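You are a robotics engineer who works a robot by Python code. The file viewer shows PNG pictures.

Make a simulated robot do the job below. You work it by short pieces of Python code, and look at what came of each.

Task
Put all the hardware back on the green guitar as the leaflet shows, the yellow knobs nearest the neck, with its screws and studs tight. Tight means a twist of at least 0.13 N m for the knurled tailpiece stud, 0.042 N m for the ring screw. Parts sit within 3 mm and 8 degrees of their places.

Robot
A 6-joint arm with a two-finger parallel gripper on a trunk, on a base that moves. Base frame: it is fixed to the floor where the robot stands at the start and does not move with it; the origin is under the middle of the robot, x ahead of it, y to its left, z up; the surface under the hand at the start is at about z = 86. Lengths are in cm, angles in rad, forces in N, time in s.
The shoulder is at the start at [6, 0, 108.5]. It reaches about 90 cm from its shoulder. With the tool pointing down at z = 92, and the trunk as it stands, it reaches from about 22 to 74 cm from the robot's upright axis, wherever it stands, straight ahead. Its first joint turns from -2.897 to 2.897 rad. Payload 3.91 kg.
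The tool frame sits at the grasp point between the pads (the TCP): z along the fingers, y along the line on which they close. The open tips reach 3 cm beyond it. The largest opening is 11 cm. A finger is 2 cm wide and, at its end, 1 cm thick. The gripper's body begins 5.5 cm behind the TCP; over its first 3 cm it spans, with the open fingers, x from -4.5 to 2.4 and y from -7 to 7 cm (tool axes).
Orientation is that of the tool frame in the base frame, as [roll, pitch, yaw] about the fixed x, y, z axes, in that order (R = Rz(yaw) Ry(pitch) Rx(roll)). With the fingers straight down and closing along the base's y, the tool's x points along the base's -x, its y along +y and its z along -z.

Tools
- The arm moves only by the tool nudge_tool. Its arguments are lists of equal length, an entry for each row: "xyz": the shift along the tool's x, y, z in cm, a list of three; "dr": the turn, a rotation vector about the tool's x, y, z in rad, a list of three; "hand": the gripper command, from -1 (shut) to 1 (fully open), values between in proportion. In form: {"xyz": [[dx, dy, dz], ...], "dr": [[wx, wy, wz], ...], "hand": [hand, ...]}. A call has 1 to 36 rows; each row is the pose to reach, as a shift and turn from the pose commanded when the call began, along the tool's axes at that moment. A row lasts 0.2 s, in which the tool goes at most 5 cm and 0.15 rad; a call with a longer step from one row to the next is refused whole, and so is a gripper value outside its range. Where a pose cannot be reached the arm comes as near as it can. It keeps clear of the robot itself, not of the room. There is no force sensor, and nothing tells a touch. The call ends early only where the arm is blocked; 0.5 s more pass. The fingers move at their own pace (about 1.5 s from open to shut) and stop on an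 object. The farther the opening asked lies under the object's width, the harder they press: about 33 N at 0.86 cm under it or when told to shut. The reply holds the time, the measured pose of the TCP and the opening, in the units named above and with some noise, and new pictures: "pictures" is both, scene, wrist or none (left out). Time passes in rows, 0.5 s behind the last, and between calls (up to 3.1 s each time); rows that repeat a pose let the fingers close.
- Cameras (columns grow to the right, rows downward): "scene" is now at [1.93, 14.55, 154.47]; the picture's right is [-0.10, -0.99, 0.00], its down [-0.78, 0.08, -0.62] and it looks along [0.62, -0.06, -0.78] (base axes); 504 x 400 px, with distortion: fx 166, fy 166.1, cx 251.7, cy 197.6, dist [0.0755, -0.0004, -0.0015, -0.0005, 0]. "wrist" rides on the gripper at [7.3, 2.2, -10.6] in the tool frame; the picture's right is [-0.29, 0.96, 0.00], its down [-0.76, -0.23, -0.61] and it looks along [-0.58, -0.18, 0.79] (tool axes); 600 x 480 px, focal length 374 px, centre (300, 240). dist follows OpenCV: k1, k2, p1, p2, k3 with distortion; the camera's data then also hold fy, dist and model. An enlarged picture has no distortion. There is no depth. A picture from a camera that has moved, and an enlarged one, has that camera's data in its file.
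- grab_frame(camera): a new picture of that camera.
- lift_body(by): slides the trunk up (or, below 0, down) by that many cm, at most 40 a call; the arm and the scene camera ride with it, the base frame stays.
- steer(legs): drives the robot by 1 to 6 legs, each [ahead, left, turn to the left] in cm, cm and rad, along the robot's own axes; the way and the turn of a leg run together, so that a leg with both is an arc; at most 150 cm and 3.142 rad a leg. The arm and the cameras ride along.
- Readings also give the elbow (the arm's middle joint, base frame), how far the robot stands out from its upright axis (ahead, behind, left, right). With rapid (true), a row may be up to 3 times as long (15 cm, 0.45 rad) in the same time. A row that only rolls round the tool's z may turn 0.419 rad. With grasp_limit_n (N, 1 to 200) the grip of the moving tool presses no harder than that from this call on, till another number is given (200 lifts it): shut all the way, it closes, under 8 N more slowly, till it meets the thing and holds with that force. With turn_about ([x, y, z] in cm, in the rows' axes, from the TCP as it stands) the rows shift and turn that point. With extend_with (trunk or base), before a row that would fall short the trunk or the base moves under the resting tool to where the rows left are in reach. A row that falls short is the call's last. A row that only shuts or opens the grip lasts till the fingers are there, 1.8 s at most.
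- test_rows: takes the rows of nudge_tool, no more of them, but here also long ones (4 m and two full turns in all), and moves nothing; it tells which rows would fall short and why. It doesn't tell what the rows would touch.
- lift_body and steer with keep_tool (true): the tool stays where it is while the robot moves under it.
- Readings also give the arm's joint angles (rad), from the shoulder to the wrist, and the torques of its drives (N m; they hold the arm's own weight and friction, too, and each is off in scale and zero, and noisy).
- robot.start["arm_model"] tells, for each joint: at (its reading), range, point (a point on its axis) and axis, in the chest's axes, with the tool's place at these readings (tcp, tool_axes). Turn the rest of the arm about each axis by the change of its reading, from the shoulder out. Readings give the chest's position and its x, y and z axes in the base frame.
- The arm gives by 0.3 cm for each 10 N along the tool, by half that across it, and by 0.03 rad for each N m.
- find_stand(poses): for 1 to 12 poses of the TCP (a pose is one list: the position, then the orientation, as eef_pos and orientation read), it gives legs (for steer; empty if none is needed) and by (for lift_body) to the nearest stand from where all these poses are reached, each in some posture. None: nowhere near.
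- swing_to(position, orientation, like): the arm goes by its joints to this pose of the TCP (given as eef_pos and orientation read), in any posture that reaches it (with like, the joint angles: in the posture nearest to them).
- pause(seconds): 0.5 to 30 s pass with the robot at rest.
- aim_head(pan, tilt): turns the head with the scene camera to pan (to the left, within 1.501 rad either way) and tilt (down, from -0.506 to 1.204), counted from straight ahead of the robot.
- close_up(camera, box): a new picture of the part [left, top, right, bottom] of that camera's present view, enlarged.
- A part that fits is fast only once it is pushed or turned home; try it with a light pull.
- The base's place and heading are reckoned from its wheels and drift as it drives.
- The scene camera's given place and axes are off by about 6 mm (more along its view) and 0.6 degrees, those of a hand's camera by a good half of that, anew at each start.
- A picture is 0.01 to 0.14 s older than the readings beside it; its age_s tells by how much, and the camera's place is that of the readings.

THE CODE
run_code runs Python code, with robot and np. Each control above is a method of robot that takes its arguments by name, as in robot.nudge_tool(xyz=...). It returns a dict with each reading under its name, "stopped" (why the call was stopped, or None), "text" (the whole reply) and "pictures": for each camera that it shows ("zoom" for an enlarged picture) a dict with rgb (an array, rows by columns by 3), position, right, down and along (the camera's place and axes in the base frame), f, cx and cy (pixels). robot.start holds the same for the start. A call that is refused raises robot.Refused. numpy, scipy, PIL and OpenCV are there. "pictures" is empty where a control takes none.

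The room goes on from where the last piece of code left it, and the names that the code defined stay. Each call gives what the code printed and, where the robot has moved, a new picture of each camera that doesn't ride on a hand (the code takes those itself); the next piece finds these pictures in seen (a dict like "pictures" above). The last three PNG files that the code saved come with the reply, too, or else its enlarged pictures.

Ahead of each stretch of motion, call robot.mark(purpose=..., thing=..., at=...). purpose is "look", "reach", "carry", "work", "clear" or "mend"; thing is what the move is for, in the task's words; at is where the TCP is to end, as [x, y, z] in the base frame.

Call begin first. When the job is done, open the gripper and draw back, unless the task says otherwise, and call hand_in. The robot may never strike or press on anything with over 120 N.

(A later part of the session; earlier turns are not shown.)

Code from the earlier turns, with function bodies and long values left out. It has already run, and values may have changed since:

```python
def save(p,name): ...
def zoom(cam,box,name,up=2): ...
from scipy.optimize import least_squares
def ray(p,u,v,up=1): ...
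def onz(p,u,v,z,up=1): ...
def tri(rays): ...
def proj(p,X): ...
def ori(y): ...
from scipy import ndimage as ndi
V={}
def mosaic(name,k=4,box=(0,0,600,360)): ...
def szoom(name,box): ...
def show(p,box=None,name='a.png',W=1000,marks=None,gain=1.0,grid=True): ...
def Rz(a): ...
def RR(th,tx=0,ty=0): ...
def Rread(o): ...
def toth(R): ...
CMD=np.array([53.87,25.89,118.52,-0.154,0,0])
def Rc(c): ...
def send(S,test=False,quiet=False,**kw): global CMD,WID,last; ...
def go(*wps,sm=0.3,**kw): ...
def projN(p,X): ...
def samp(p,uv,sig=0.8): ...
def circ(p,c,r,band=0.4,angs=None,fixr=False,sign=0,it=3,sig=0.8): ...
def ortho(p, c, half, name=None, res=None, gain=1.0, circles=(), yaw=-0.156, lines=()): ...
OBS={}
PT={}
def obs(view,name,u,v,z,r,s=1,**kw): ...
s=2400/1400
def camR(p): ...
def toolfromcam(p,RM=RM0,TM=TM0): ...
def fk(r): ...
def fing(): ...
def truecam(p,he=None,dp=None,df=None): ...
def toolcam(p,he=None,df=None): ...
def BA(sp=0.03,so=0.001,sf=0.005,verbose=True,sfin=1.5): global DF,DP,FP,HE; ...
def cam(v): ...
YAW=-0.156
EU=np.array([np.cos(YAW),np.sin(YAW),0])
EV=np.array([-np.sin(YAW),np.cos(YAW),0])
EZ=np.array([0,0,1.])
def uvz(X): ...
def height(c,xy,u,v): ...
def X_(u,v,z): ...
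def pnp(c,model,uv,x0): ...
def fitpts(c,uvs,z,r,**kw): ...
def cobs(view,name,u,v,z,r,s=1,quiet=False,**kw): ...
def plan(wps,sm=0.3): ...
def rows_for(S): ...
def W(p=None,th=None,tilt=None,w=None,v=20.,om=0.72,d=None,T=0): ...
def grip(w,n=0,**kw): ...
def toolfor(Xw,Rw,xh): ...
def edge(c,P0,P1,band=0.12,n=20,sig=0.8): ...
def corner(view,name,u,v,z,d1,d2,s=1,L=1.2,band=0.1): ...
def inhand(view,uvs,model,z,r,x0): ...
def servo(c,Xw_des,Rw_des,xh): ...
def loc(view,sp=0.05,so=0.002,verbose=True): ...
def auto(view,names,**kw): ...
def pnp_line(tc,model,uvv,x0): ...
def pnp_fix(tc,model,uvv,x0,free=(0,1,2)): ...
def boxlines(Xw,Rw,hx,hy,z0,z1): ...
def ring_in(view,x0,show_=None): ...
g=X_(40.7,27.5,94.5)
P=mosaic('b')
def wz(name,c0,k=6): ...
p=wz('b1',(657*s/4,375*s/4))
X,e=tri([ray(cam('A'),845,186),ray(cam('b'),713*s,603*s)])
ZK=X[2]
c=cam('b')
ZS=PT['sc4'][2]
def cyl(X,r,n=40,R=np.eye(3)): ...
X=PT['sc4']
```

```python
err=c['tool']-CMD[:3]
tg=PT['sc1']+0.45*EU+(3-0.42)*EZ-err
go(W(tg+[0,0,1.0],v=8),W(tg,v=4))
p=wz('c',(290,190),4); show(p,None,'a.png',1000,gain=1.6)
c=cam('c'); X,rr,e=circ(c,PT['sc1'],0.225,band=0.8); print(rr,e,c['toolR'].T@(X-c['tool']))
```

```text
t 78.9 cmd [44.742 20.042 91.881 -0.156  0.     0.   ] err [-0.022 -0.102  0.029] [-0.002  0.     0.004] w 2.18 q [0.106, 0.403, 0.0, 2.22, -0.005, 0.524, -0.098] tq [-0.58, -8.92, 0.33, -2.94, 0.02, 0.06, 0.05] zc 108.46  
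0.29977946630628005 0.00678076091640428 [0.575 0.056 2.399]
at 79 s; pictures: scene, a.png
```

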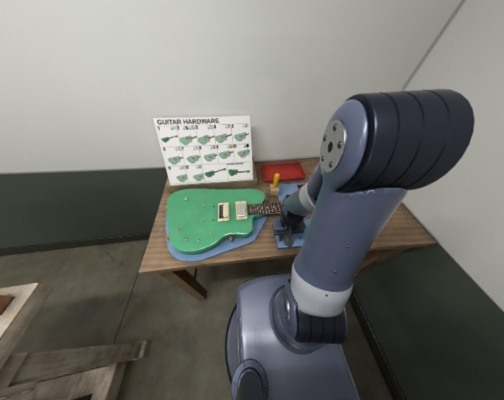

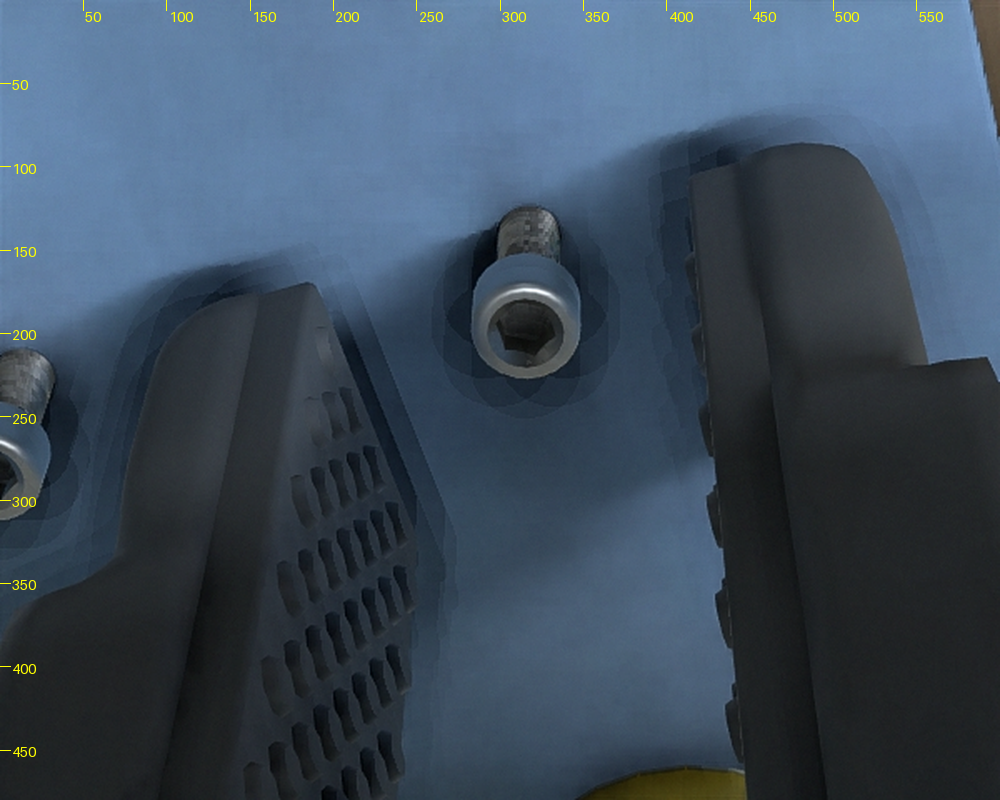

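```python
grip(0,n=1,grasp_limit_n=15)
p=wz('d0',(290,185),6); show(p,None,'b.png',800,gain=1.6)
robot.mark(purpose='carry',thing='first ring screw',at=[66.8,41.5,95.5])
go(W(d=[0,0,2.6],v=5))
p=wz('d',(290,175),6); show(p,None,'a.png',1000,gain=1.6)
```

```text
t 80.7 cmd [44.742 20.042 91.881 -0.156  0.     0.   ] err [-0.162  0.018  0.029] [-0.004 -0.004  0.001] w 0.54 q [0.108, 0.401, 0.0, 2.225, -0.007, 0.515, -0.098] tq [-0.27, -7.97, 0.3, -3.13, -0.08, 0.08, 0.07] zc 108.46  
t 82.1 cmd [44.742 20.042 94.481 -0.156  0.     0.   ] err [-0.012 -0.102  0.119] [-0.004 -0.006  0.001] w 0.54 q [0.106, 0.309, 0.0, 2.206, -0.007, 0.627, -0.094] tq [-0.05, -7.97, 0.32, -3.57, 0.01, 0.01, 0.01] zc 108.46
at 82 s; pictures: scene, b.png, a.png
```

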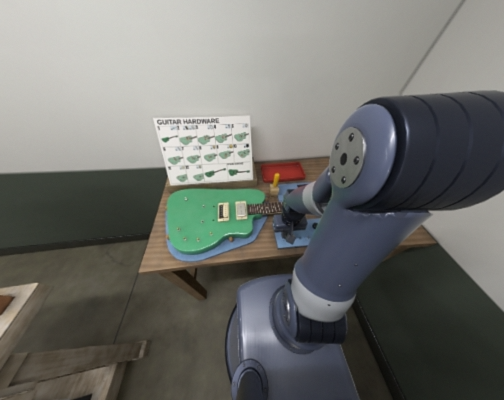

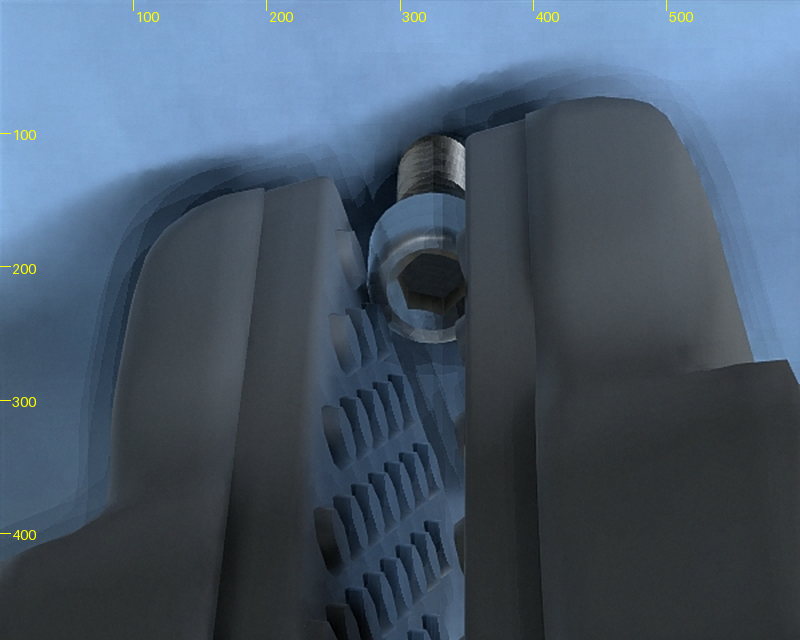

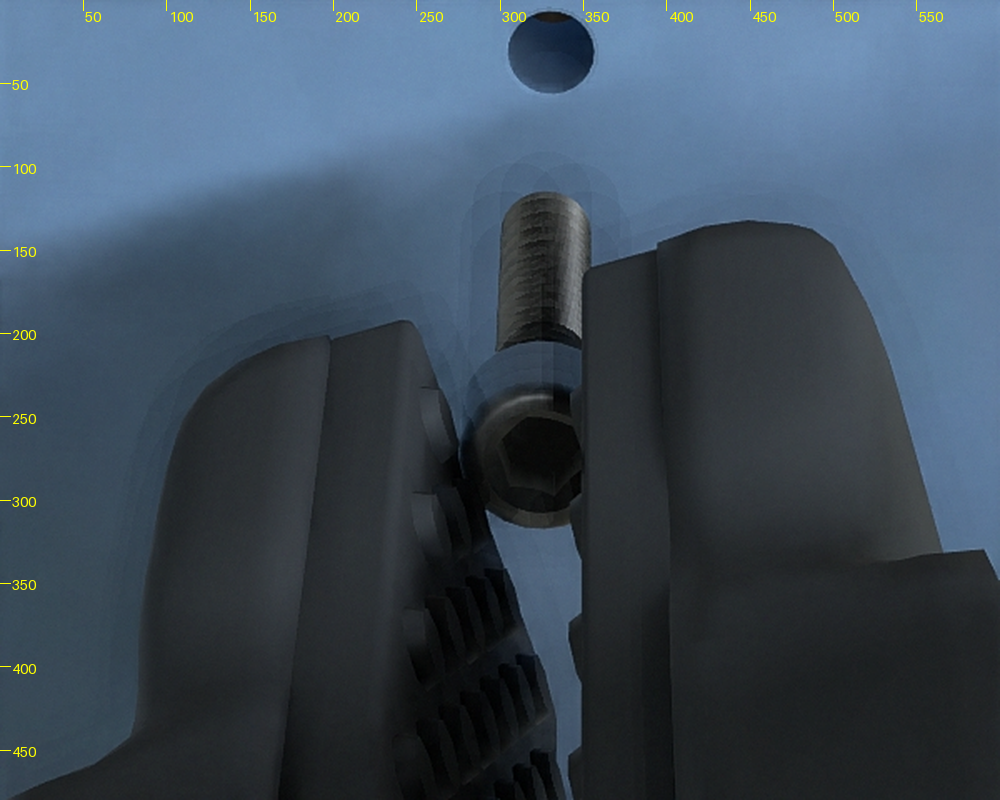

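```python
def fitc(c,fn,x0,free,bands=(8,4,2.5),mask=None,prior=None,sig=0.8,ret=False):
    x=np.array(x0,float); free=list(free)
    for b in bands:
        Ls=[projN(c,L) for L in fn(x)]
        U=np.concatenate(Ls); T=np.concatenate([np.gradient(L,axis=0) for L in Ls]); T/=np.linalg.norm(T,axis=1)[:,None]; N=np.c_[T[:,1],-T[:,0]]
        H,Wd=np.asarray(c['rgb']).shape[:2]
        ok=(U[:,0]>b+1)&(U[:,0]<Wd-b-1)&(U[:,1]>b+1)&(U[:,1]<H-b-1)
        if mask is not None: ok&=mask(U)
        o=np.linspace(-b,b,41); I=samp(c,U[ok][:,None]+o[None,:,None]*N[ok][:,None],sig)
        G=ndi.gaussian_filter1d(np.linalg.norm(np.gradient(np.sqrt(I+5),axis=1),axis=2),1.0,axis=1); E=U[ok]+o[G.argmax(1)][:,None]*N[ok]
        w=np.minimum(G.max(1)/np.median(G.max(1)),1.0)
        def f(z):
            y=x.copy(); y[free]=z
            r=w*((np.concatenate([projN(c,L) for L in fn(y)])[ok]-E)*N[ok]).sum(1)
            return np.r_[r,prior(y)] if prior else r
        r=least_squares(f,x[free],loss='cauchy',f_scale=0.7,x_scale=0.01); x[free]=r.x
    return x,float(np.median(np.abs(r.fun)))
def frame(ax):
    ax=np.array(ax,float)/np.linalg.norm(ax); a=np.cross([0,1,0],ax); a/=np.linalg.norm(a); return a,np.cross(ax,a),ax
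def arc(c,X,ax,r,a0,a1,n=24):
    # angles counted from the side that faces the camera
    ax=np.array(ax,float)/np.linalg.norm(ax); d=c['position']-X; d=d-ax*(d@ax); d/=np.linalg.norm(d); e=np.cross(ax,d); a=np.linspace(a0,a1,n)
    return X+r*(np.cos(a)[:,None]*d+np.sin(a)[:,None]*e)
def side(c,X0,X1,r,sg,n=16):
    ax=(X1-X0)/np.linalg.norm(X1-X0); d=c['position']-X0; d=d-ax*(d@ax); D=np.linalg.norm(d); d/=D; e=np.cross(ax,d); a=np.arccos(r/D)*sg
    return X0+np.linspace(0,1,n)[:,None]*(X1-X0)+r*(np.cos(a)*d+np.sin(a)*e)
def drawc(c,Ls,box,name,W=1000,gain=1.6): show(c,box,name,W,gain=gain,marks={i:projN(c,L) for i,L in enumerate(Ls)})
tc=toolcam(V['d'])
# finger seams on the front face
def seam(x): return [np.array([[0.95,x[0]+sg*x[1],z] for z in np.linspace(0.8,2.8,30)]) for sg in(-1,1)]
xs,e=fitc(tc,seam,[0,0.66],[0,1],bands=(14,5,3)); print('seam',xs,e)
def screwm(tc,right=True):
    def fn(x):
        X=np.array([x[0],x[1],x[2]]); ax=np.array([x[3],x[4],1.]); ax/=np.linalg.norm(ax); rh,rs,L=x[5:8]
        Ls=[arc(tc,X+ax*(0.38),ax,rh,-1.0,0.6),arc(tc,X+ax*0.02,ax,rh-0.01,np.pi-0.6,np.pi+1.0),arc(tc,X+ax*(L-0.02),ax,rs,-1.2,1.2),side(tc,X+ax*0.85,X+ax*(L-0.1),rs,1),side(tc,X+ax*1.45,X+ax*(L-0.1),rs,-1,8)]
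        return Ls
    return fn
fn=screwm(tc); x0=[0.52,0,2.55,0,0,0.325,0.19,1.9]
drawc(tc,fn(np.array(x0))+seam(xs),(170,80,450,340),'a.png',1000,2.2)
```

```text
seam [-0.025  0.678] 0.3327908757976329
at 82 s; pictures: a.png
```

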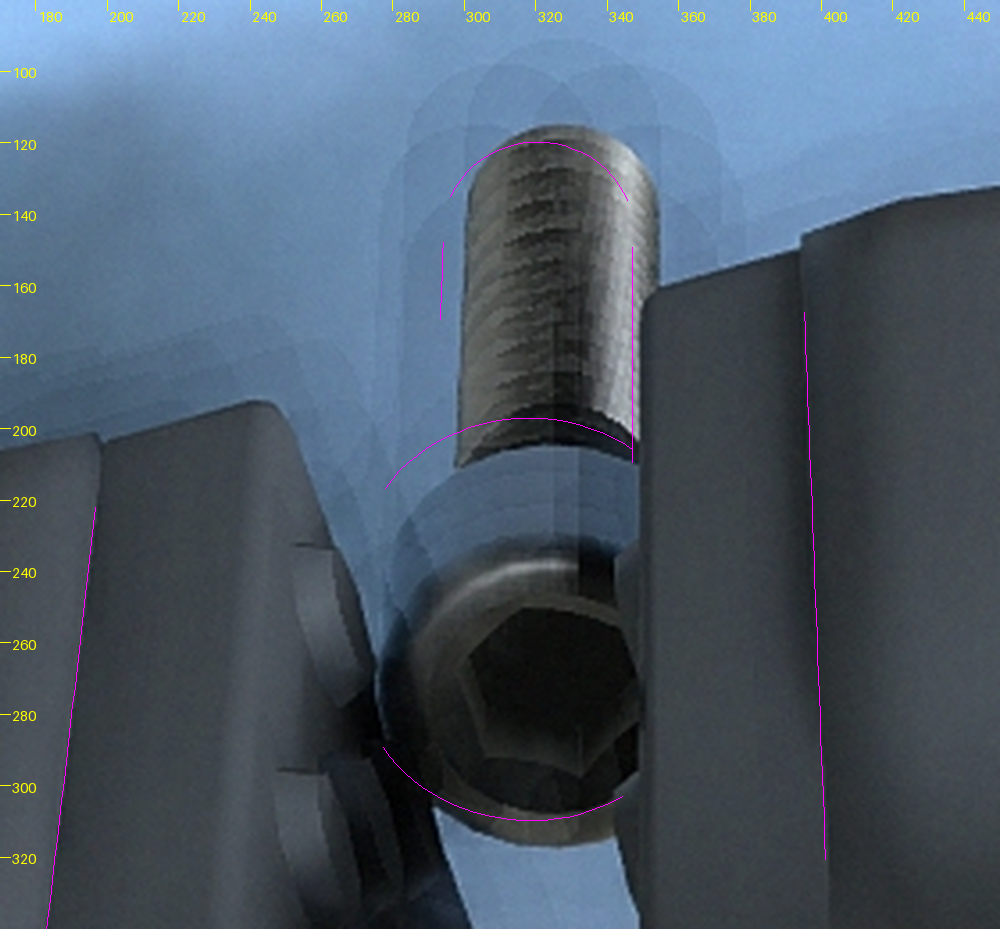

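```python
def screwm(tc):
    def fn(x):
        X=np.array([x[0],x[1],x[2]]); ax=np.array([x[3],x[4],1.]); ax/=np.linalg.norm(ax); rh,rs,L=x[5:8]
        return [arc(tc,X+ax*(0.40),ax,rh,-0.45,0.45,10),arc(tc,X+ax*0.03,ax,rh-0.012,np.pi-0.45,np.pi+0.55,12),arc(tc,X+ax*(L-0.02),ax,rs,-1.2,1.2),side(tc,X+ax*0.85,X+ax*(L-0.1),rs,-1),side(tc,X+ax*1.45,X+ax*(L-0.1),rs,1,8)]
    return fn
fn=screwm(tc)
for y in(-0.025,-0.005,0.015,0.035):
    x0=[0.46-(0.04-y)*3.1,y,2.55+(0.04-y)*6,0,0,0.325,0.19,2.05]
    xs_,e=fitc(tc,fn,x0,[0,2,3,4,5,6,7],bands=(7,4,2.5)); print(xs_,round(e,2),'tip',xs_[:3]+xs_[7]*np.array([xs_[3],xs_[4],1]))
    if y==-0.005: xsc=xs_
drawc(tc,fn(xsc)+[cyl(xsc[:3],0.225)],(230,80,420,340),'a.png',700,2.2)
tcc=toolcam(V['c'])
for X,uvv in [((0.976,-1.09-0.073,3),(189,168)),((-0.976,-1.09-0.073,3),(252,297)),((0.976,1.09+0.073,3),(413,105))]: print(proj(tcc,X),uvv)
c=cam('d'); X,rr,e=circ(c,onz(c,331,31,88.15),0.21); print('hole',rr,c['toolR'].T@(X-c['tool']))
```

```text
[ 0.299 -0.025  2.852 -0.011 -0.001  0.333  0.202  2.188] 0.15 tip [ 0.276 -0.027  5.04 ]
[ 0.358 -0.005  2.734 -0.011 -0.002  0.33   0.2    2.172] 0.18 tip [ 0.335 -0.008  4.907]
[0.423 0.015 2.597 0.006 0.005 0.325 0.197 2.084] 0.17 tip [0.436 0.025 4.681]
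[0.487 0.035 2.474 0.    0.003 0.322 0.195 2.089] 0.17 tip [0.487 0.041 4.563]
[187.861 168.492] (189, 168)
[250.179 326.099] (252, 297)
[412.828 106.446] (413, 105)
hole 0.203702619289623 [0.525 0.064 6.446]
at 82 s; pictures: a.png
```

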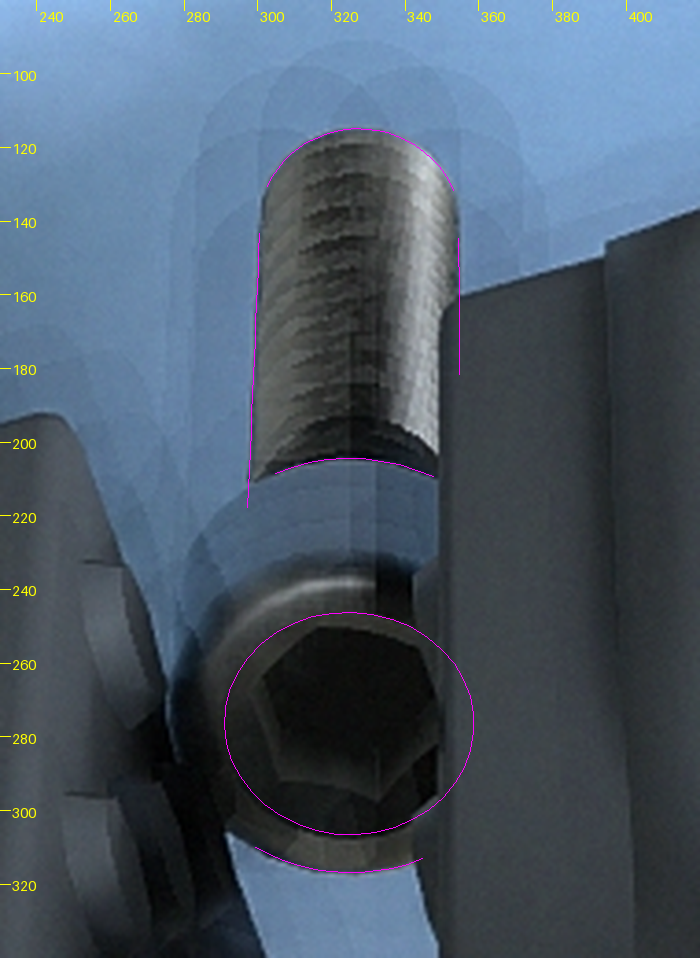

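```python
TIP=np.array([0.39,0.005,4.80])
H1=PT['s1']+0.6*EZ
tg=H1+0.4*EZ-RR(YAW)@TIP+np.array([0.06,0.1,-0.03])
go(W(d=[1,1,5],v=12),W(tg+[0,0,2.5],v=18),W(tg,v=6))
P=mosaic('e',box=(150,0,450,360)); show(P,None,'a.png',900,gain=1.2)
p=wz('e1',(292,165),6); show(p,None,'b.png',1000,gain=1.4)
```

```text
t 85.5 cmd [67.198 41.589 97.237 -0.156  0.     0.   ] err [ 0.062 -0.089  0.083] [-0.004 -0.005  0.003] w 0.54 q [-0.463, 0.73, 0.0, 1.377, -0.003, 1.037, 0.469] tq [-0.58, -15.9, 0.21, -6.46, 0.03, -0.01, -0.02] zc 108.46
at 85 s; pictures: scene, a.png, b.png
```

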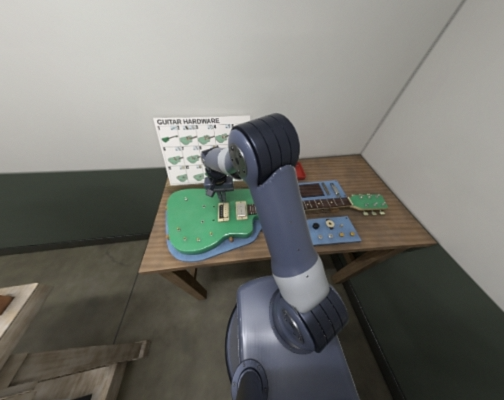

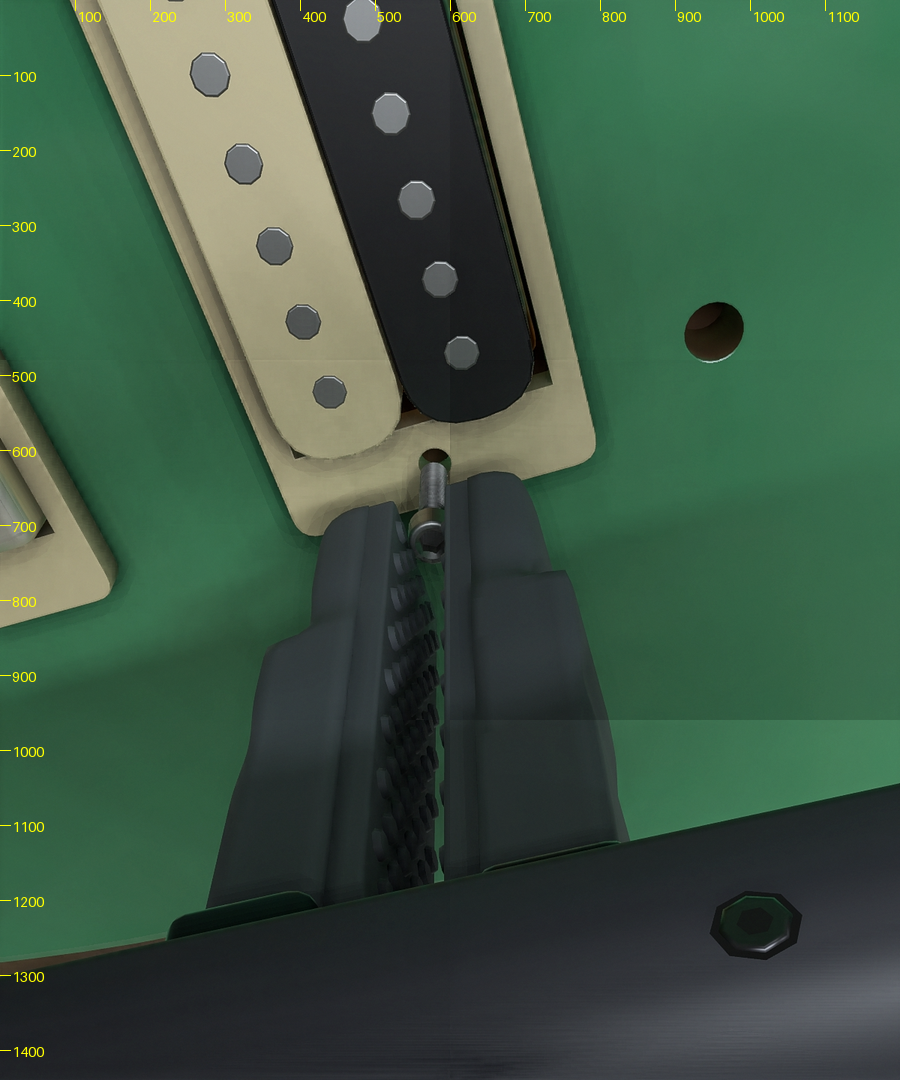

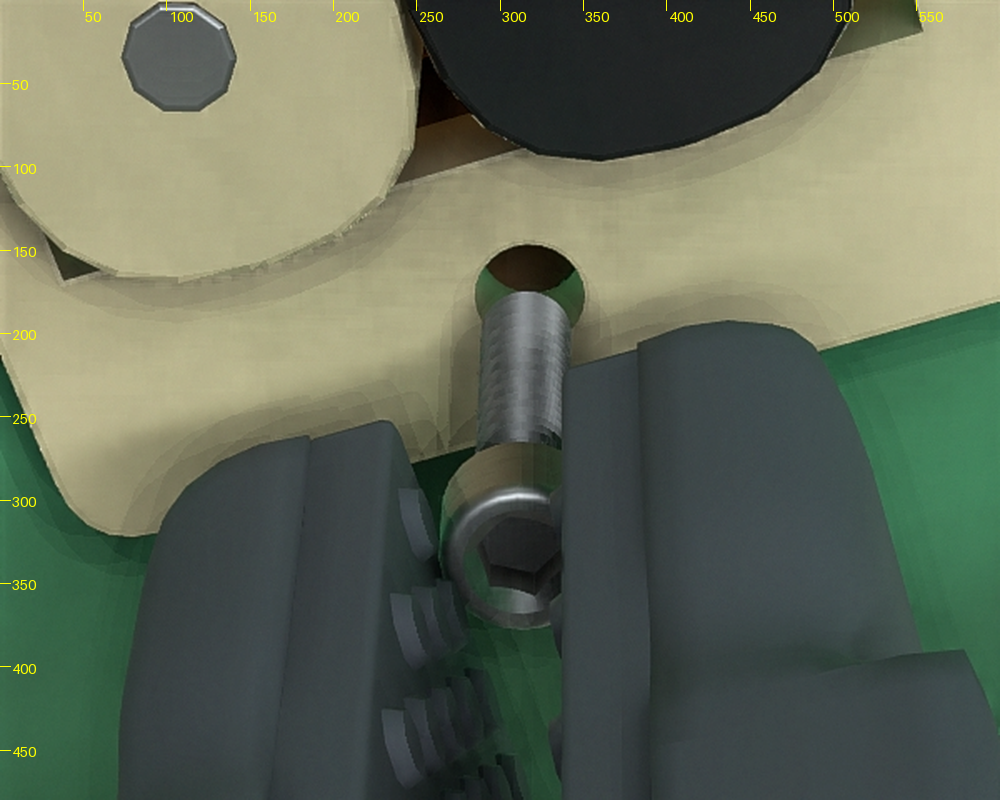

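```python
auto('e',['h1']+['zb%d'%i for i in(0,1,2,3,4,6,7,8,9)]); c=loc('e')
DP['e1']=DP['e']; c1=cam('e1')
def holefit(c,X0,r,a0=-1.7,a1=1.7,bands=(12,5,2.5),fixr=True):
    fn=lambda x:[arc(c,np.array([x[0],x[1],X0[2]]),EZ,x[2],a0,a1,30)]
    x,e=fitc(c,fn,[X0[0],X0[1],r],[0,1] if fixr else [0,1,2],bands=bands); return np.array([x[0],x[1],X0[2]]),x[2],e
Hh,rr,e=holefit(c1,PT['s1']+0.6*EZ,0.245,fixr=False); print('hole',uvz(Hh-PT['s1']),rr,e)
tc=toolcam(V['e1']); xs_,e=fitc(tc,screwm(tc),[0.39,0.005,2.66,0,0,0.327,0.198,2.14],[0,2,4,5,6,7],bands=(5,3,2.5)); print(xs_,e)
print('hole in tool',c1['toolR'].T@(Hh-c1['tool']),toth(c1['toolR']))
```

```text
h1 [-0.056  0.003] 0.424 0.0004 
  zb0 [-0.062  0.001] 0.233 0.0042 
  zb1 [-0.063  0.003] 0.234 0.0032 
  zb2 [-0.058 -0.001] 0.231 0.0042 
  zb3 [-0.06  -0.001] 0.23 0.0039 
  zb4 [-0.061  0.005] 0.229 0.0042 
  zb6 [-0.059  0.002] 0.231 0.0025 
  zb7 [-0.072  0.005] 0.217 0.0036 
  zb8 [-0.069  0.013] 0.214 0.0029 
  zb9 [-0.065 -0.001] 0.213 0.0031 
loc e 10 dp [ 0.063 -0.013 -0.004] [ 0.081  0.297 -0.109] res [-0.  -0.5  0.1 -0.   0.   0.1  0.2 -0.6  0.2 -0.4 -0.3 -0.2  0.  -0.3  0.1  1.  -0.8  1.   0.4  0.1]
hole [-0.025  0.02   0.6  ] 0.24490061852451636 0.11673975610612217
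[0.403 0.005 2.631 0.    0.004 0.329 0.197 2.134] 0.23347128980883558
hole in tool [0.388 0.024 5.142] [-0.16  -0.004  0.001]
at 85 s; pictures: none, as the robot has not moved
```

```python
go(W(d=-1.25*EZ+0.02*EU+0.005*EV,v=1.5),sm=0.2)
P=mosaic('f',box=(150,0,450,240))
p=wz('f1',(292,175),6); show(p,None,'b.png',1000,gain=1.4)
auto('f',['h1']+['zb%d'%i for i in(0,1,2,3,6,7,8)]); c=loc('f'); DP['f1']=DP['f']; print('tool',uvz(c['tool']-PT['s1']),toth(c['toolR']),'prev',uvz(c1['tool']-PT['s1']))
```

```text
t 86.8 cmd [67.218 41.591 95.987 -0.156  0.     0.   ] err [0.052 0.009 0.053] [-0.004 -0.005  0.003] w 0.54 q [-0.463, 0.752, 0.0, 1.386, -0.003, 1.007, 0.469] tq [-0.51, -16.56, 0.17, -5.97, 0.01, -0.05, 0.02] zc 108.46  
  h1 [ 0.118 -0.046] 0.424 0.0005 
  zb0 [ 0.113 -0.041] 0.233 0.004 
  zb1 [ 0.117 -0.041] 0.232 0.0034 
  zb2 [ 0.12  -0.044] 0.232 0.0038 
  zb3 [ 0.12  -0.042] 0.231 0.0039 
  zb6 [ 0.116 -0.04 ] 0.229 0.0038 
  zb7 [ 0.109 -0.038] 0.217 0.0037 
  zb8 [ 0.111 -0.029] 0.215 0.0035 
loc f 8 dp [-0.107  0.054 -0.001] [1.203 0.31  0.062] res [ 0.4 -0.4  0.2  0.2  0.1 -0.1  0.2 -0.7  0.1 -0.6 -0.1 -0.1  0.   0.8 -1.   0.8]
tool [0.416 0.016 4.421] [-0.16  -0.004  0.003] prev [0.363 0.017 5.742]
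at 87 s; pictures: scene, b.png
```

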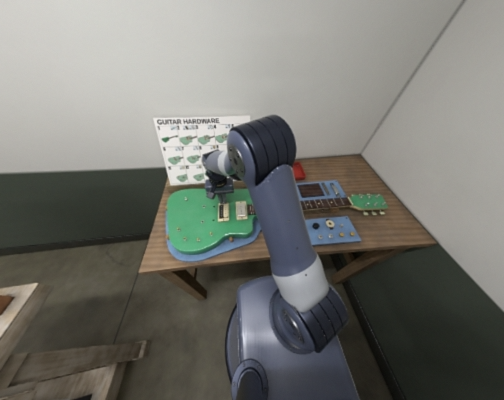

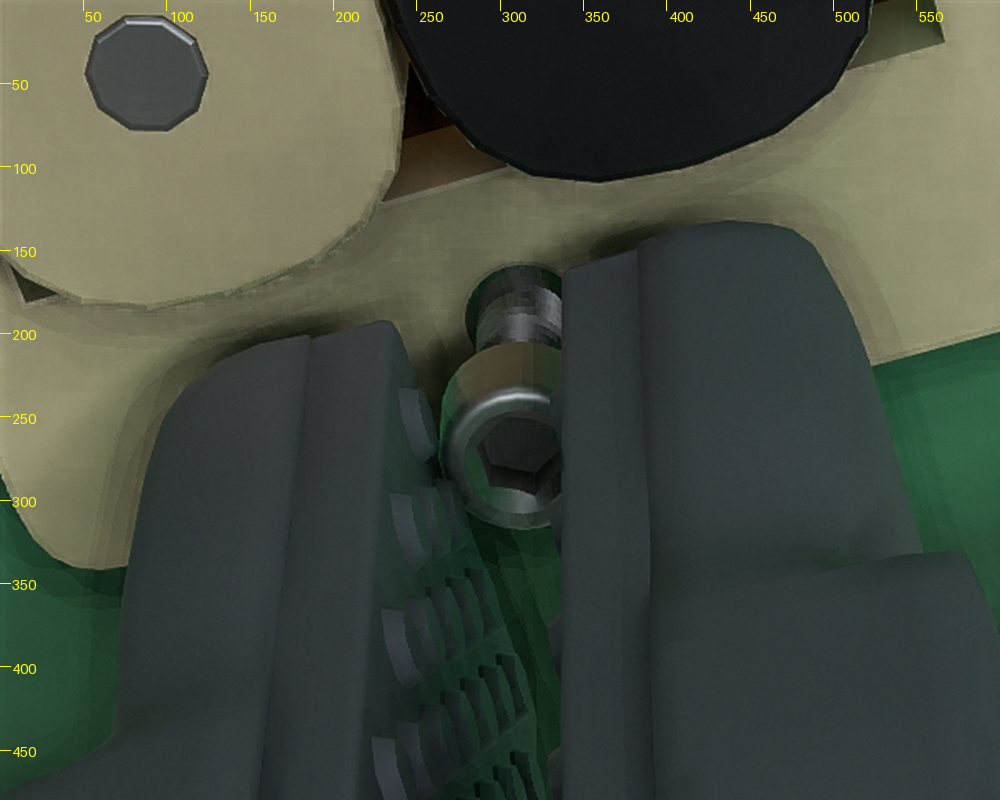

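```python
go(W(d=-0.4*EZ,v=1.0),sm=0.2)
P=mosaic('g',box=(150,0,450,240))
p=wz('g1',(292,175),6); show(p,None,'b.png',1000,gain=1.4)
auto('g',['h1']+['zb%d'%i for i in(0,1,2,3,6,7,8)]); c=loc('g'); DP['g1']=DP['g']; print('tool',uvz(c['tool']-PT['s1']),toth(c['toolR']))
```

```text
t 87.8 cmd [67.218 41.591 95.587 -0.156  0.     0.   ] err [-0.068 -0.031 -0.027] [-0.004 -0.005  0.003] w 0.54 q [-0.463, 0.759, 0.0, 1.388, -0.003, 0.997, 0.469] tq [-0.76, -16.12, 0.31, -5.94, 0.02, -0.03, 0.04] zc 108.46  
  h1 [ 0.08  -0.041] 0.426 0.0003 
  zb0 [ 0.06  -0.058] 0.234 0.0038 
  zb1 [ 0.058 -0.058] 0.233 0.0041 
  zb2 [ 0.057 -0.058] 0.233 0.0037 
  zb3 [ 0.052 -0.055] 0.232 0.004 
  zb6 [ 0.057 -0.049] 0.225 0.0075 
  zb7 [ 0.053 -0.047] 0.219 0.0036 
  zb8 [ 0.051 -0.037] 0.215 0.0036 
loc g 8 dp [-0.033  0.051 -0.053] [0.514 0.79  1.171] res [ 0.1 -1.   0.2  0.   0.2 -0.2  0.2 -0.6  0.1 -0.4  0.1  0.6  0.   0.6 -0.9  0.8]
tool [0.407 0.008 4.035] [-0.161 -0.004  0.001]
at 88 s; pictures: scene, b.png
```

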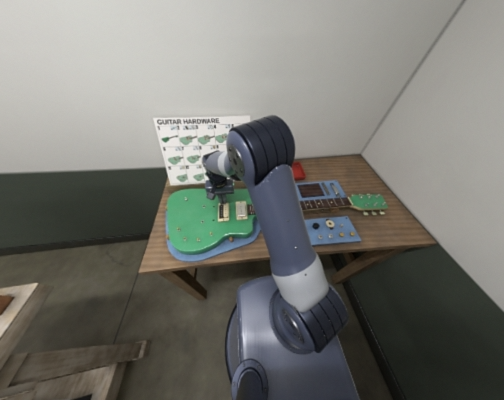

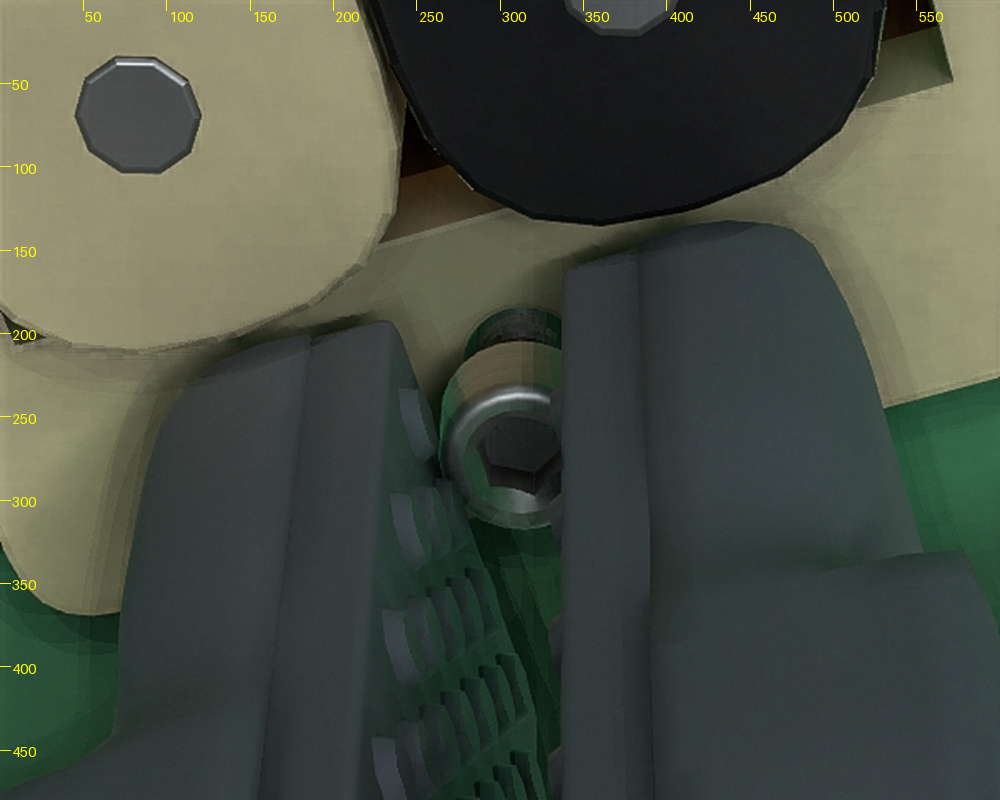

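```python
robot.mark(purpose='clear',thing='first ring screw',at=[67.2,41.6,99])
grip(2.2,grasp_limit_n=200)
P=mosaic('h',box=(150,0,450,240))
p=wz('h1v',(292,175),6); show(p,None,'b.png',1000,gain=1.4)
auto('h',['h1']+['zb%d'%i for i in(0,1,2,3,6,7,8)]); c=loc('h'); DP['h1v']=DP['h']; print('tool',uvz(c['tool']-PT['s1']),toth(c['toolR']))
```

```text
t 88.4 cmd [67.218 41.591 95.587 -0.156  0.     0.   ] err [-0.018 -0.031 -0.007] [-0.004 -0.001  0.002] w 2.24 q [-0.461, 0.759, 0.0, 1.388, 0.0, 0.997, 0.464] tq [-0.92, -15.89, 0.25, -6.44, -0.05, 0.12, 0.06] zc 108.46  
  h1 [-0.036 -0.05 ] 0.426 0.0004 
  zb0 [-0.051 -0.073] 0.234 0.0036 
  zb1 [-0.057 -0.071] 0.234 0.0036 
  zb2 [-0.057 -0.072] 0.233 0.0039 
  zb3 [-0.064 -0.069] 0.232 0.0038 
  zb6 [-0.047 -0.062] 0.232 0.0024 
  zb7 [-0.06  -0.056] 0.22 0.0034 
  zb8 [-0.065 -0.047] 0.216 0.0037 
loc h 8 dp [ 0.083  0.043 -0.067] [0.729 0.126 1.33 ] res [ 0.2 -0.6  0.2 -0.   0.2  0.   0.3 -0.6  0.2 -0.3  0.1 -0.2 -0.2  0.8 -1.   1.1]
tool [0.452 0.015 4.054] [-0.16  -0.001  0.001]
at 88 s; pictures: scene, b.png
```

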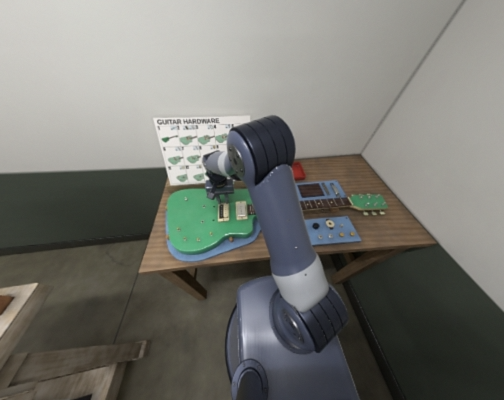

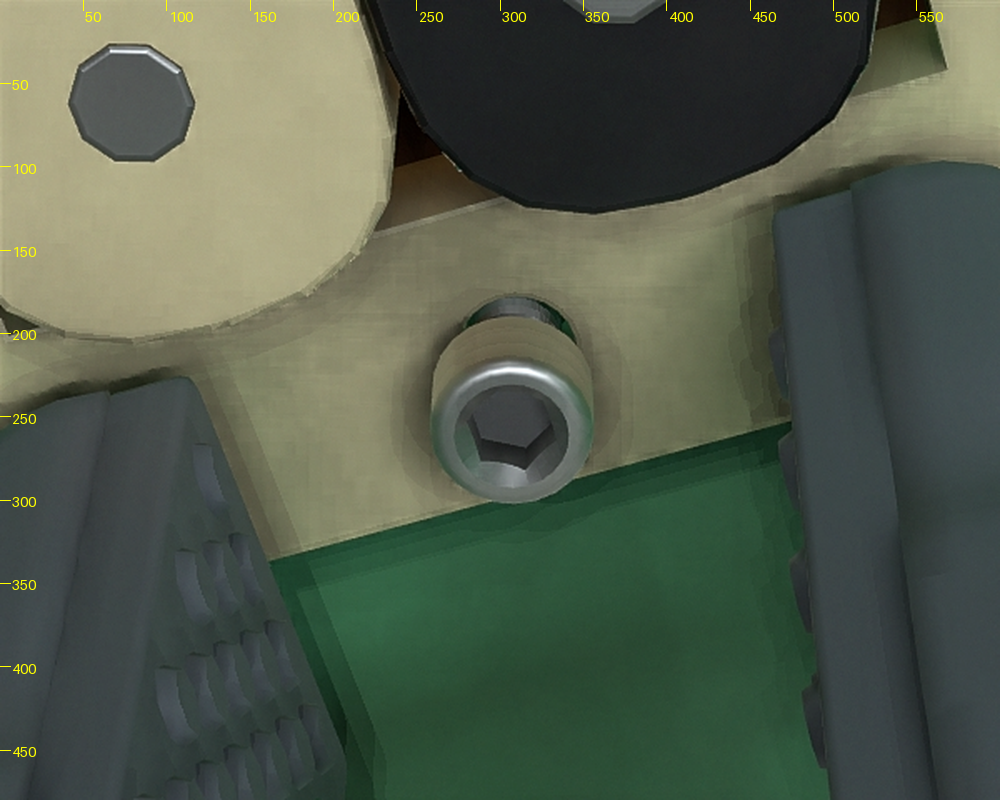

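```python
def headz(view,axis,z0,r=0.226):
    c=cam(view); X,rr,e=circ(c,np.r_[axis[:2],z0],r,band=0.35); uvh=proj(c,X); Y=height(c,axis,*uvh); return Y,rr,e
c=cam('h1v'); Y=height(c,PT['s1'],307,258); print(uvz(Y-PT['s1']), headz('h1v',PT['s1'],Y[2]))
G1=np.array([44.742,20.042,91.881])
def fetch_screw(k,name,pre):
    g=G1-3.5*k*EV
    robot.mark(purpose='reach',thing=name,at=[float(a) for a in g])
    go(*pre,W(g+[0.8,0.8,6.5],th=YAW,w=2.0,v=22),W(g+[0,0,2],v=12),W(g,v=5))
    p=wz('tmp',(292,180),6); show(p,None,'a.png',700,gain=1.5)
    tc=toolcam(p); X,rr,e=circ(tc,[0.4,0,2.63],0.226,band=0.8); X,rr,e=circ(tc,X,0.226,band=0.25); print('head in tool',X,rr,e); return X
X=fetch_screw(1,'second ring screw',[W(d=[0,0,3],v=10)])
```

```text
[-0.002 -0.005  1.221] (array([66.751, 41.549, 92.588]), np.float64(0.2071842548377581), 0.009385579302927511)
t 91.9 cmd [44.198 16.585 91.881 -0.156  0.     0.   ] err [-0.038 -0.155  0.109] [-0.004 -0.001  0.002] w 2.0 q [0.241, 0.414, 0.0, 2.201, -0.003, 0.527, -0.234] tq [-0.42, -9.03, 0.14, -3.17, 0.07, 0.1, 0.01] zc 108.46  
head in tool [0.539 0.075 2.63 ] 0.27128149806330887 0.005844958036283515
at 92 s; pictures: scene, a.png
```

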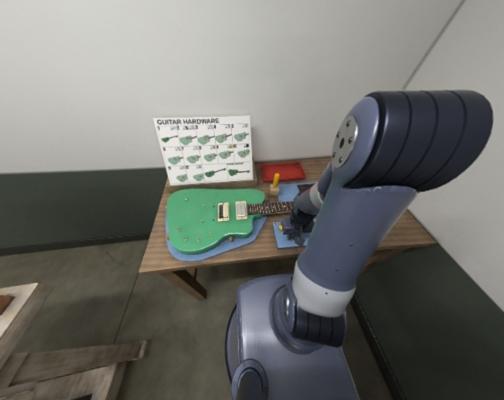

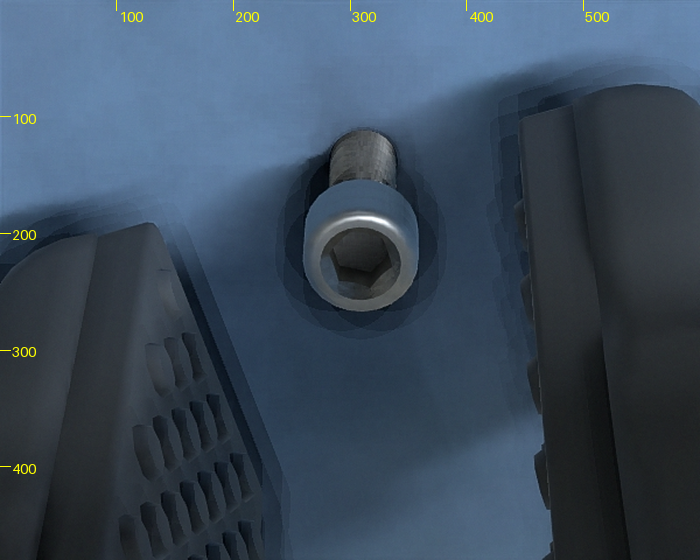

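```python
def screw_in(view,x0=(0.45,0.005,2.63)):
    tc=toolcam(V[view]); xs_,e=fitc(tc,screwm(tc),[*x0,0,0,0.329,0.197,2.134],[0,2,4],bands=(14,8,4,2.5)); 
    xs2,e=fitc(tc,screwm(tc),xs_,[0,2,3,4],bands=(4,2.5),prior=lambda y:[y[3]/0.01]); 
    ax=np.array([xs2[3],xs2[4],1]); print('screw',xs2,round(e,2)); return xs2,xs2[:3]+xs2[7]*ax/np.linalg.norm(ax)
def carry_screw(hole,name,tag):
    r=grip(0,grasp_limit_n=15)
    tg=PT[hole]+1.05*EZ-RR(YAW)@np.array([0.45,0.01,4.77])+np.array([0.04,0.09,0.03])
    robot.mark(purpose='carry',thing=name,at=[float(a) for a in tg-[0,0,1.4]])
    go(W(d=[0,0,2.2],v=5),W(d=[1,1,5],v=14),W(tg+[0,0,2.5],v=20),W(tg,v=6))
    P=mosaic(tag,box=(150,0,450,360)); show(P,None,'a.png',700,gain=1.2)
    p=wz(tag+'1',(292,165),6); show(p,None,'b.png',900,gain=1.4)
carry_screw('s2','second ring screw','i')
```

```text
t 93.9 cmd [44.198 16.585 91.881 -0.156  0.     0.   ] err [ 0.132  0.025 -0.001] [-0.004 -0.005  0.003] w 0.54 q [0.237, 0.414, 0.0, 2.204, -0.01, 0.524, -0.225] tq [-0.94, -8.21, 0.15, -2.47, 0.15, 0.31, 0.0] zc 108.46  
t 97.9 cmd [58.837 42.877 97.316 -0.156  0.     0.   ] err [-0.067 -0.097  0.024] [-0.002 -0.002  0.002] w 0.54 q [-0.552, 0.572, 0.0, 1.651, -0.002, 0.922, 0.557] tq [-0.24, -13.59, 0.39, -5.53, 0.08, 0.04, 0.02] zc 108.46
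at 98 s; pictures: scene, a.png, b.png
```

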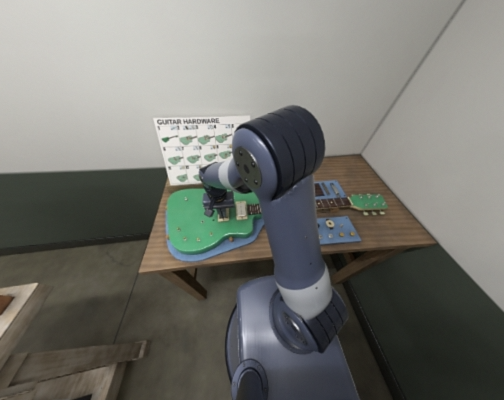

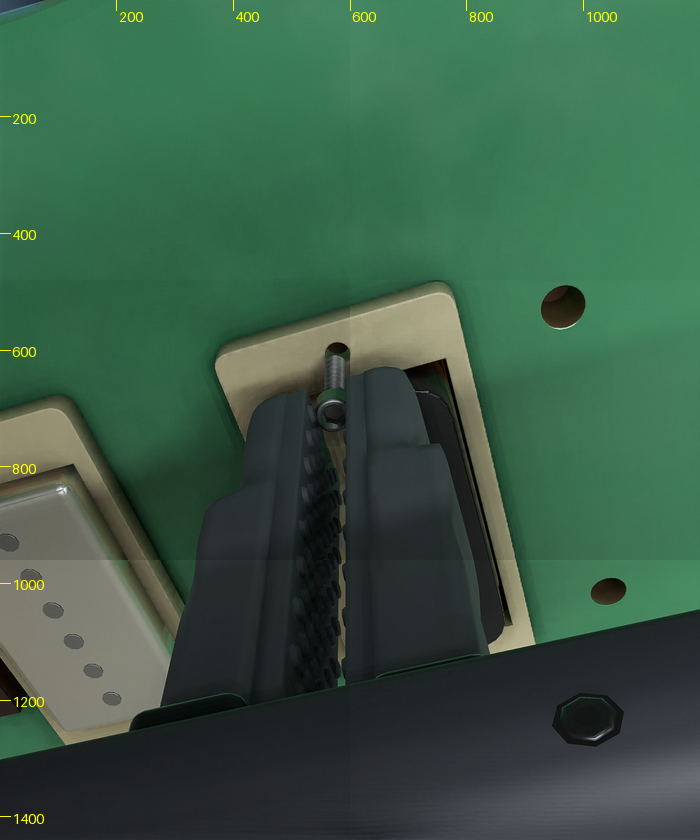

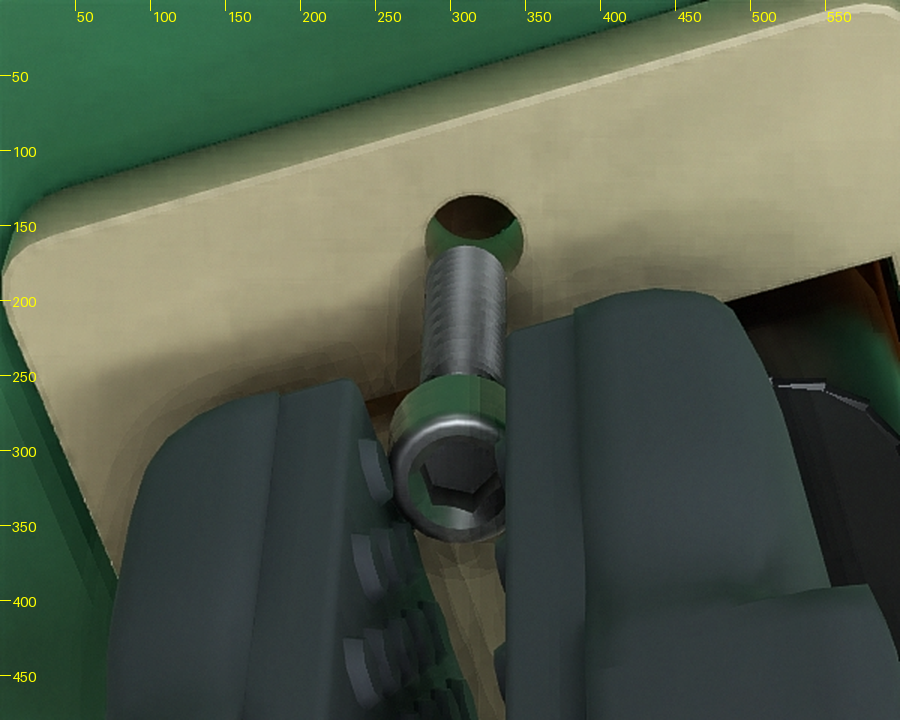

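```python
auto('i',['h1','h2']); c=loc('i'); DP['i1']=DP['i']; c1=cam('i1')
Hh,rr,e=holefit(c1,PT['s2']+0.6*EZ,0.245,fixr=False); print('hole',uvz(Hh-PT['s2']),rr,e)
xs_,tip=screw_in('i1')
print('tip',tip,'hole in tool',c1['toolR'].T@(Hh-c1['tool']),toth(c1['toolR']))
tipw=c1['tool']+c1['toolR']@tip; print('tip rel body hole',uvz(tipw-PT['s2']))
tc=toolcam(V['i1']); drawc(tc,screwm(tc)(xs_),(230,110,400,380),'a.png',600,1.5)
```

```text
h1 [-0.034 -0.041] 0.423 0.0005 
  h2 [-0.022 -0.055] 0.424 0.0003 
loc i 2 dp [0.014 0.045 0.019] [ 0.501 -0.236 -1.144] res [-0.2  0.1  0.3 -0.1]
hole [-0.042  0.028  0.6  ] 0.24514972305238478 0.16769949198909606
screw [ 0.528  0.005  2.636 -0.017 -0.001  0.329  0.197  2.134] 0.28
tip [0.491 0.004 4.77 ] hole in tool [0.483 0.039 5.223] [-0.16  -0.002  0.003]
tip rel body hole [-0.048 -0.007  1.053]
at 98 s; pictures: a.png
```

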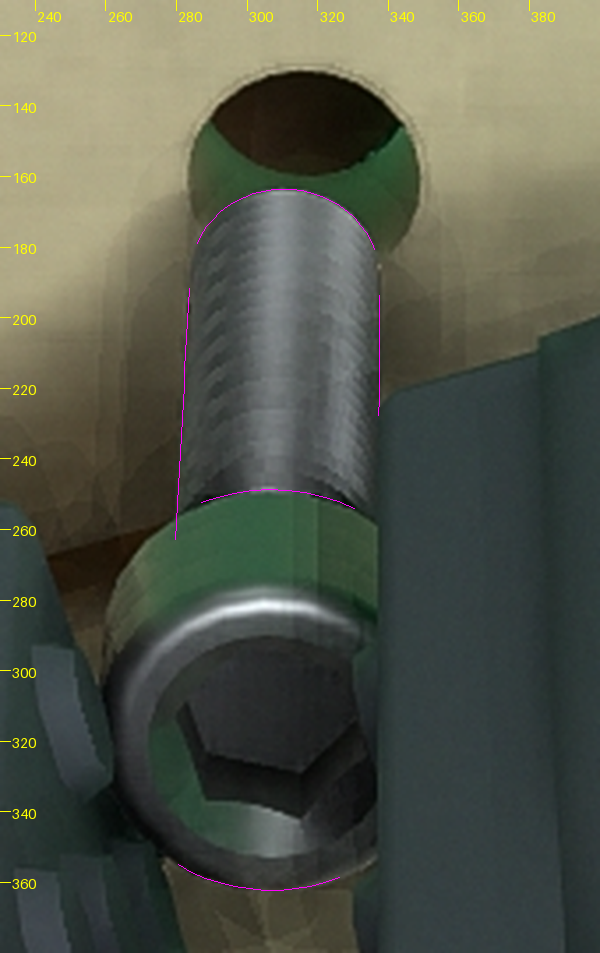

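```python
go(W(d=-0.3*EZ+0.012*EU+0.02*EV,v=1.5),W(d=-1.13*EZ,v=1.5),sm=0.2)
p=wz('j1',(292,175),6); show(p,None,'a.png',700,gain=1.4)
```

```text
t 99.4 cmd [58.852 42.895 95.886 -0.156  0.     0.   ] err [ 0.148 -0.025  0.014] [-0.002 -0.002  0.001] w 0.54 q [-0.552, 0.6, 0.0, 1.663, -0.002, 0.88, 0.559] tq [-1.06, -13.44, 0.39, -5.29, -0.05, 0.04, 0.06] zc 108.46
at 99 s; pictures: scene, a.png
```

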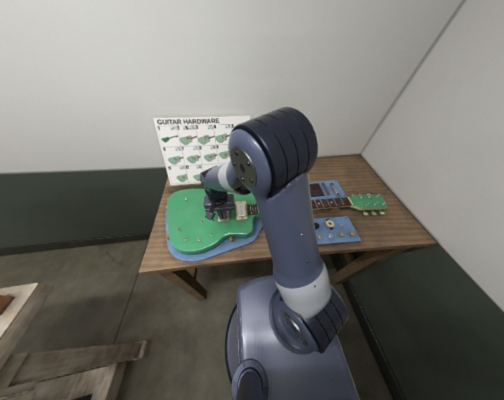

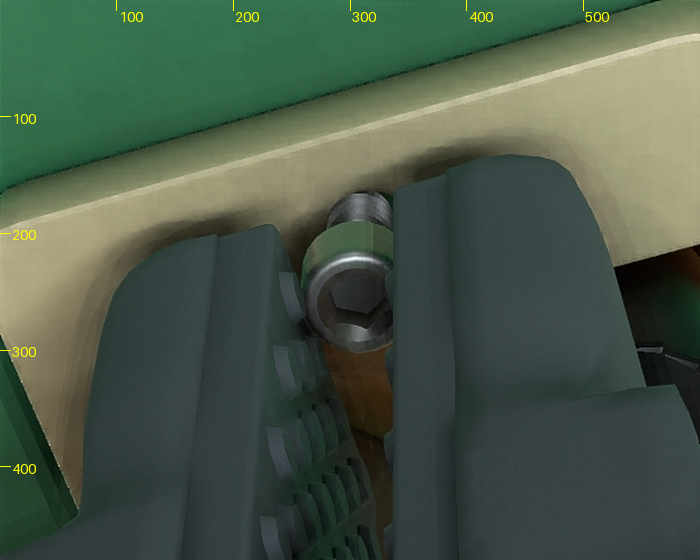

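```python
robot.mark(purpose='clear',thing='second ring screw',at=[58.9,42.9,99])
grip(2.0,grasp_limit_n=200)
P=mosaic('k',box=(150,0,450,360)); p=wz('k1',(292,175),6); show(p,None,'b.png',700,gain=1.4)
auto('k',['h1','h2']); c=loc('k'); DP['k1']=DP['k']
def headm(c,hh=0.40,rh=0.329):
    def fn(x):
        X=np.array(x[:3]); return [arc(c,X-EZ*hh,EZ,rh,-1.1,1.1,20),arc(c,X-EZ*0.03,EZ,rh-0.012,np.pi-1.2,np.pi+1.2,20),side(c,X-EZ*0.08,X-EZ*0.36,rh,1,6),side(c,X-EZ*0.08,X-EZ*0.36,rh,-1,6)]
    return fn
def head_h(view,hole,z0=1.22,bands=(16,8,4,2.5)):
    c=cam(view); x,e=fitc(c,headm(c),PT[hole]+z0*EZ,[0,1],bands=bands); Y=height(c,PT[hole],*proj(c,x)); print(hole,'head',uvz(Y-PT[hole]),round(e,2)); return Y
Y=head_h('h1v','s1'); Y=head_h('k1','s2')
assert Y[2]-PT['s2'][2]<1.45
X=fetch_screw(2,'third ring screw',[W(d=[0,0,3],v=10)])
```

```text
t 100.0 cmd [58.852 42.895 95.886 -0.156  0.     0.   ] err [ 0.068  0.005 -0.016] [-0.002 -0.004  0.002] w 2.04 q [-0.552, 0.602, 0.0, 1.662, -0.003, 0.88, 0.559] tq [-0.46, -13.34, 0.39, -5.85, 0.05, 0.07, 0.03] zc 108.46  
  h1 [-0.02   0.012] 0.361 0.027 REJ
  h2 [0.047 0.004] 0.424 0.0003 
loc k 1 dp [-0.035  0.005 -0.017] [-0.081  0.249  0.239] res [-0.  -0.1]
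s1 head [-0.002 -0.005  1.278] 0.28
s2 head [0.001 0.004 1.243] 0.29
t 103.3 cmd [43.654 13.127 91.881 -0.156  0.     0.   ] err [ 0.066 -0.107 -0.001] [-0.002 -0.002  0.002] w 2.04 q [0.365, 0.429, 0.0, 2.171, -0.009, 0.541, -0.353] tq [-0.19, -9.36, 0.27, -3.07, -0.02, -0.02, 0.0] zc 108.46  
head in tool [0.474 0.025 2.63 ] 0.22700218172024428 0.000703820147471973
at 103 s; pictures: scene, b.png, a.png
```

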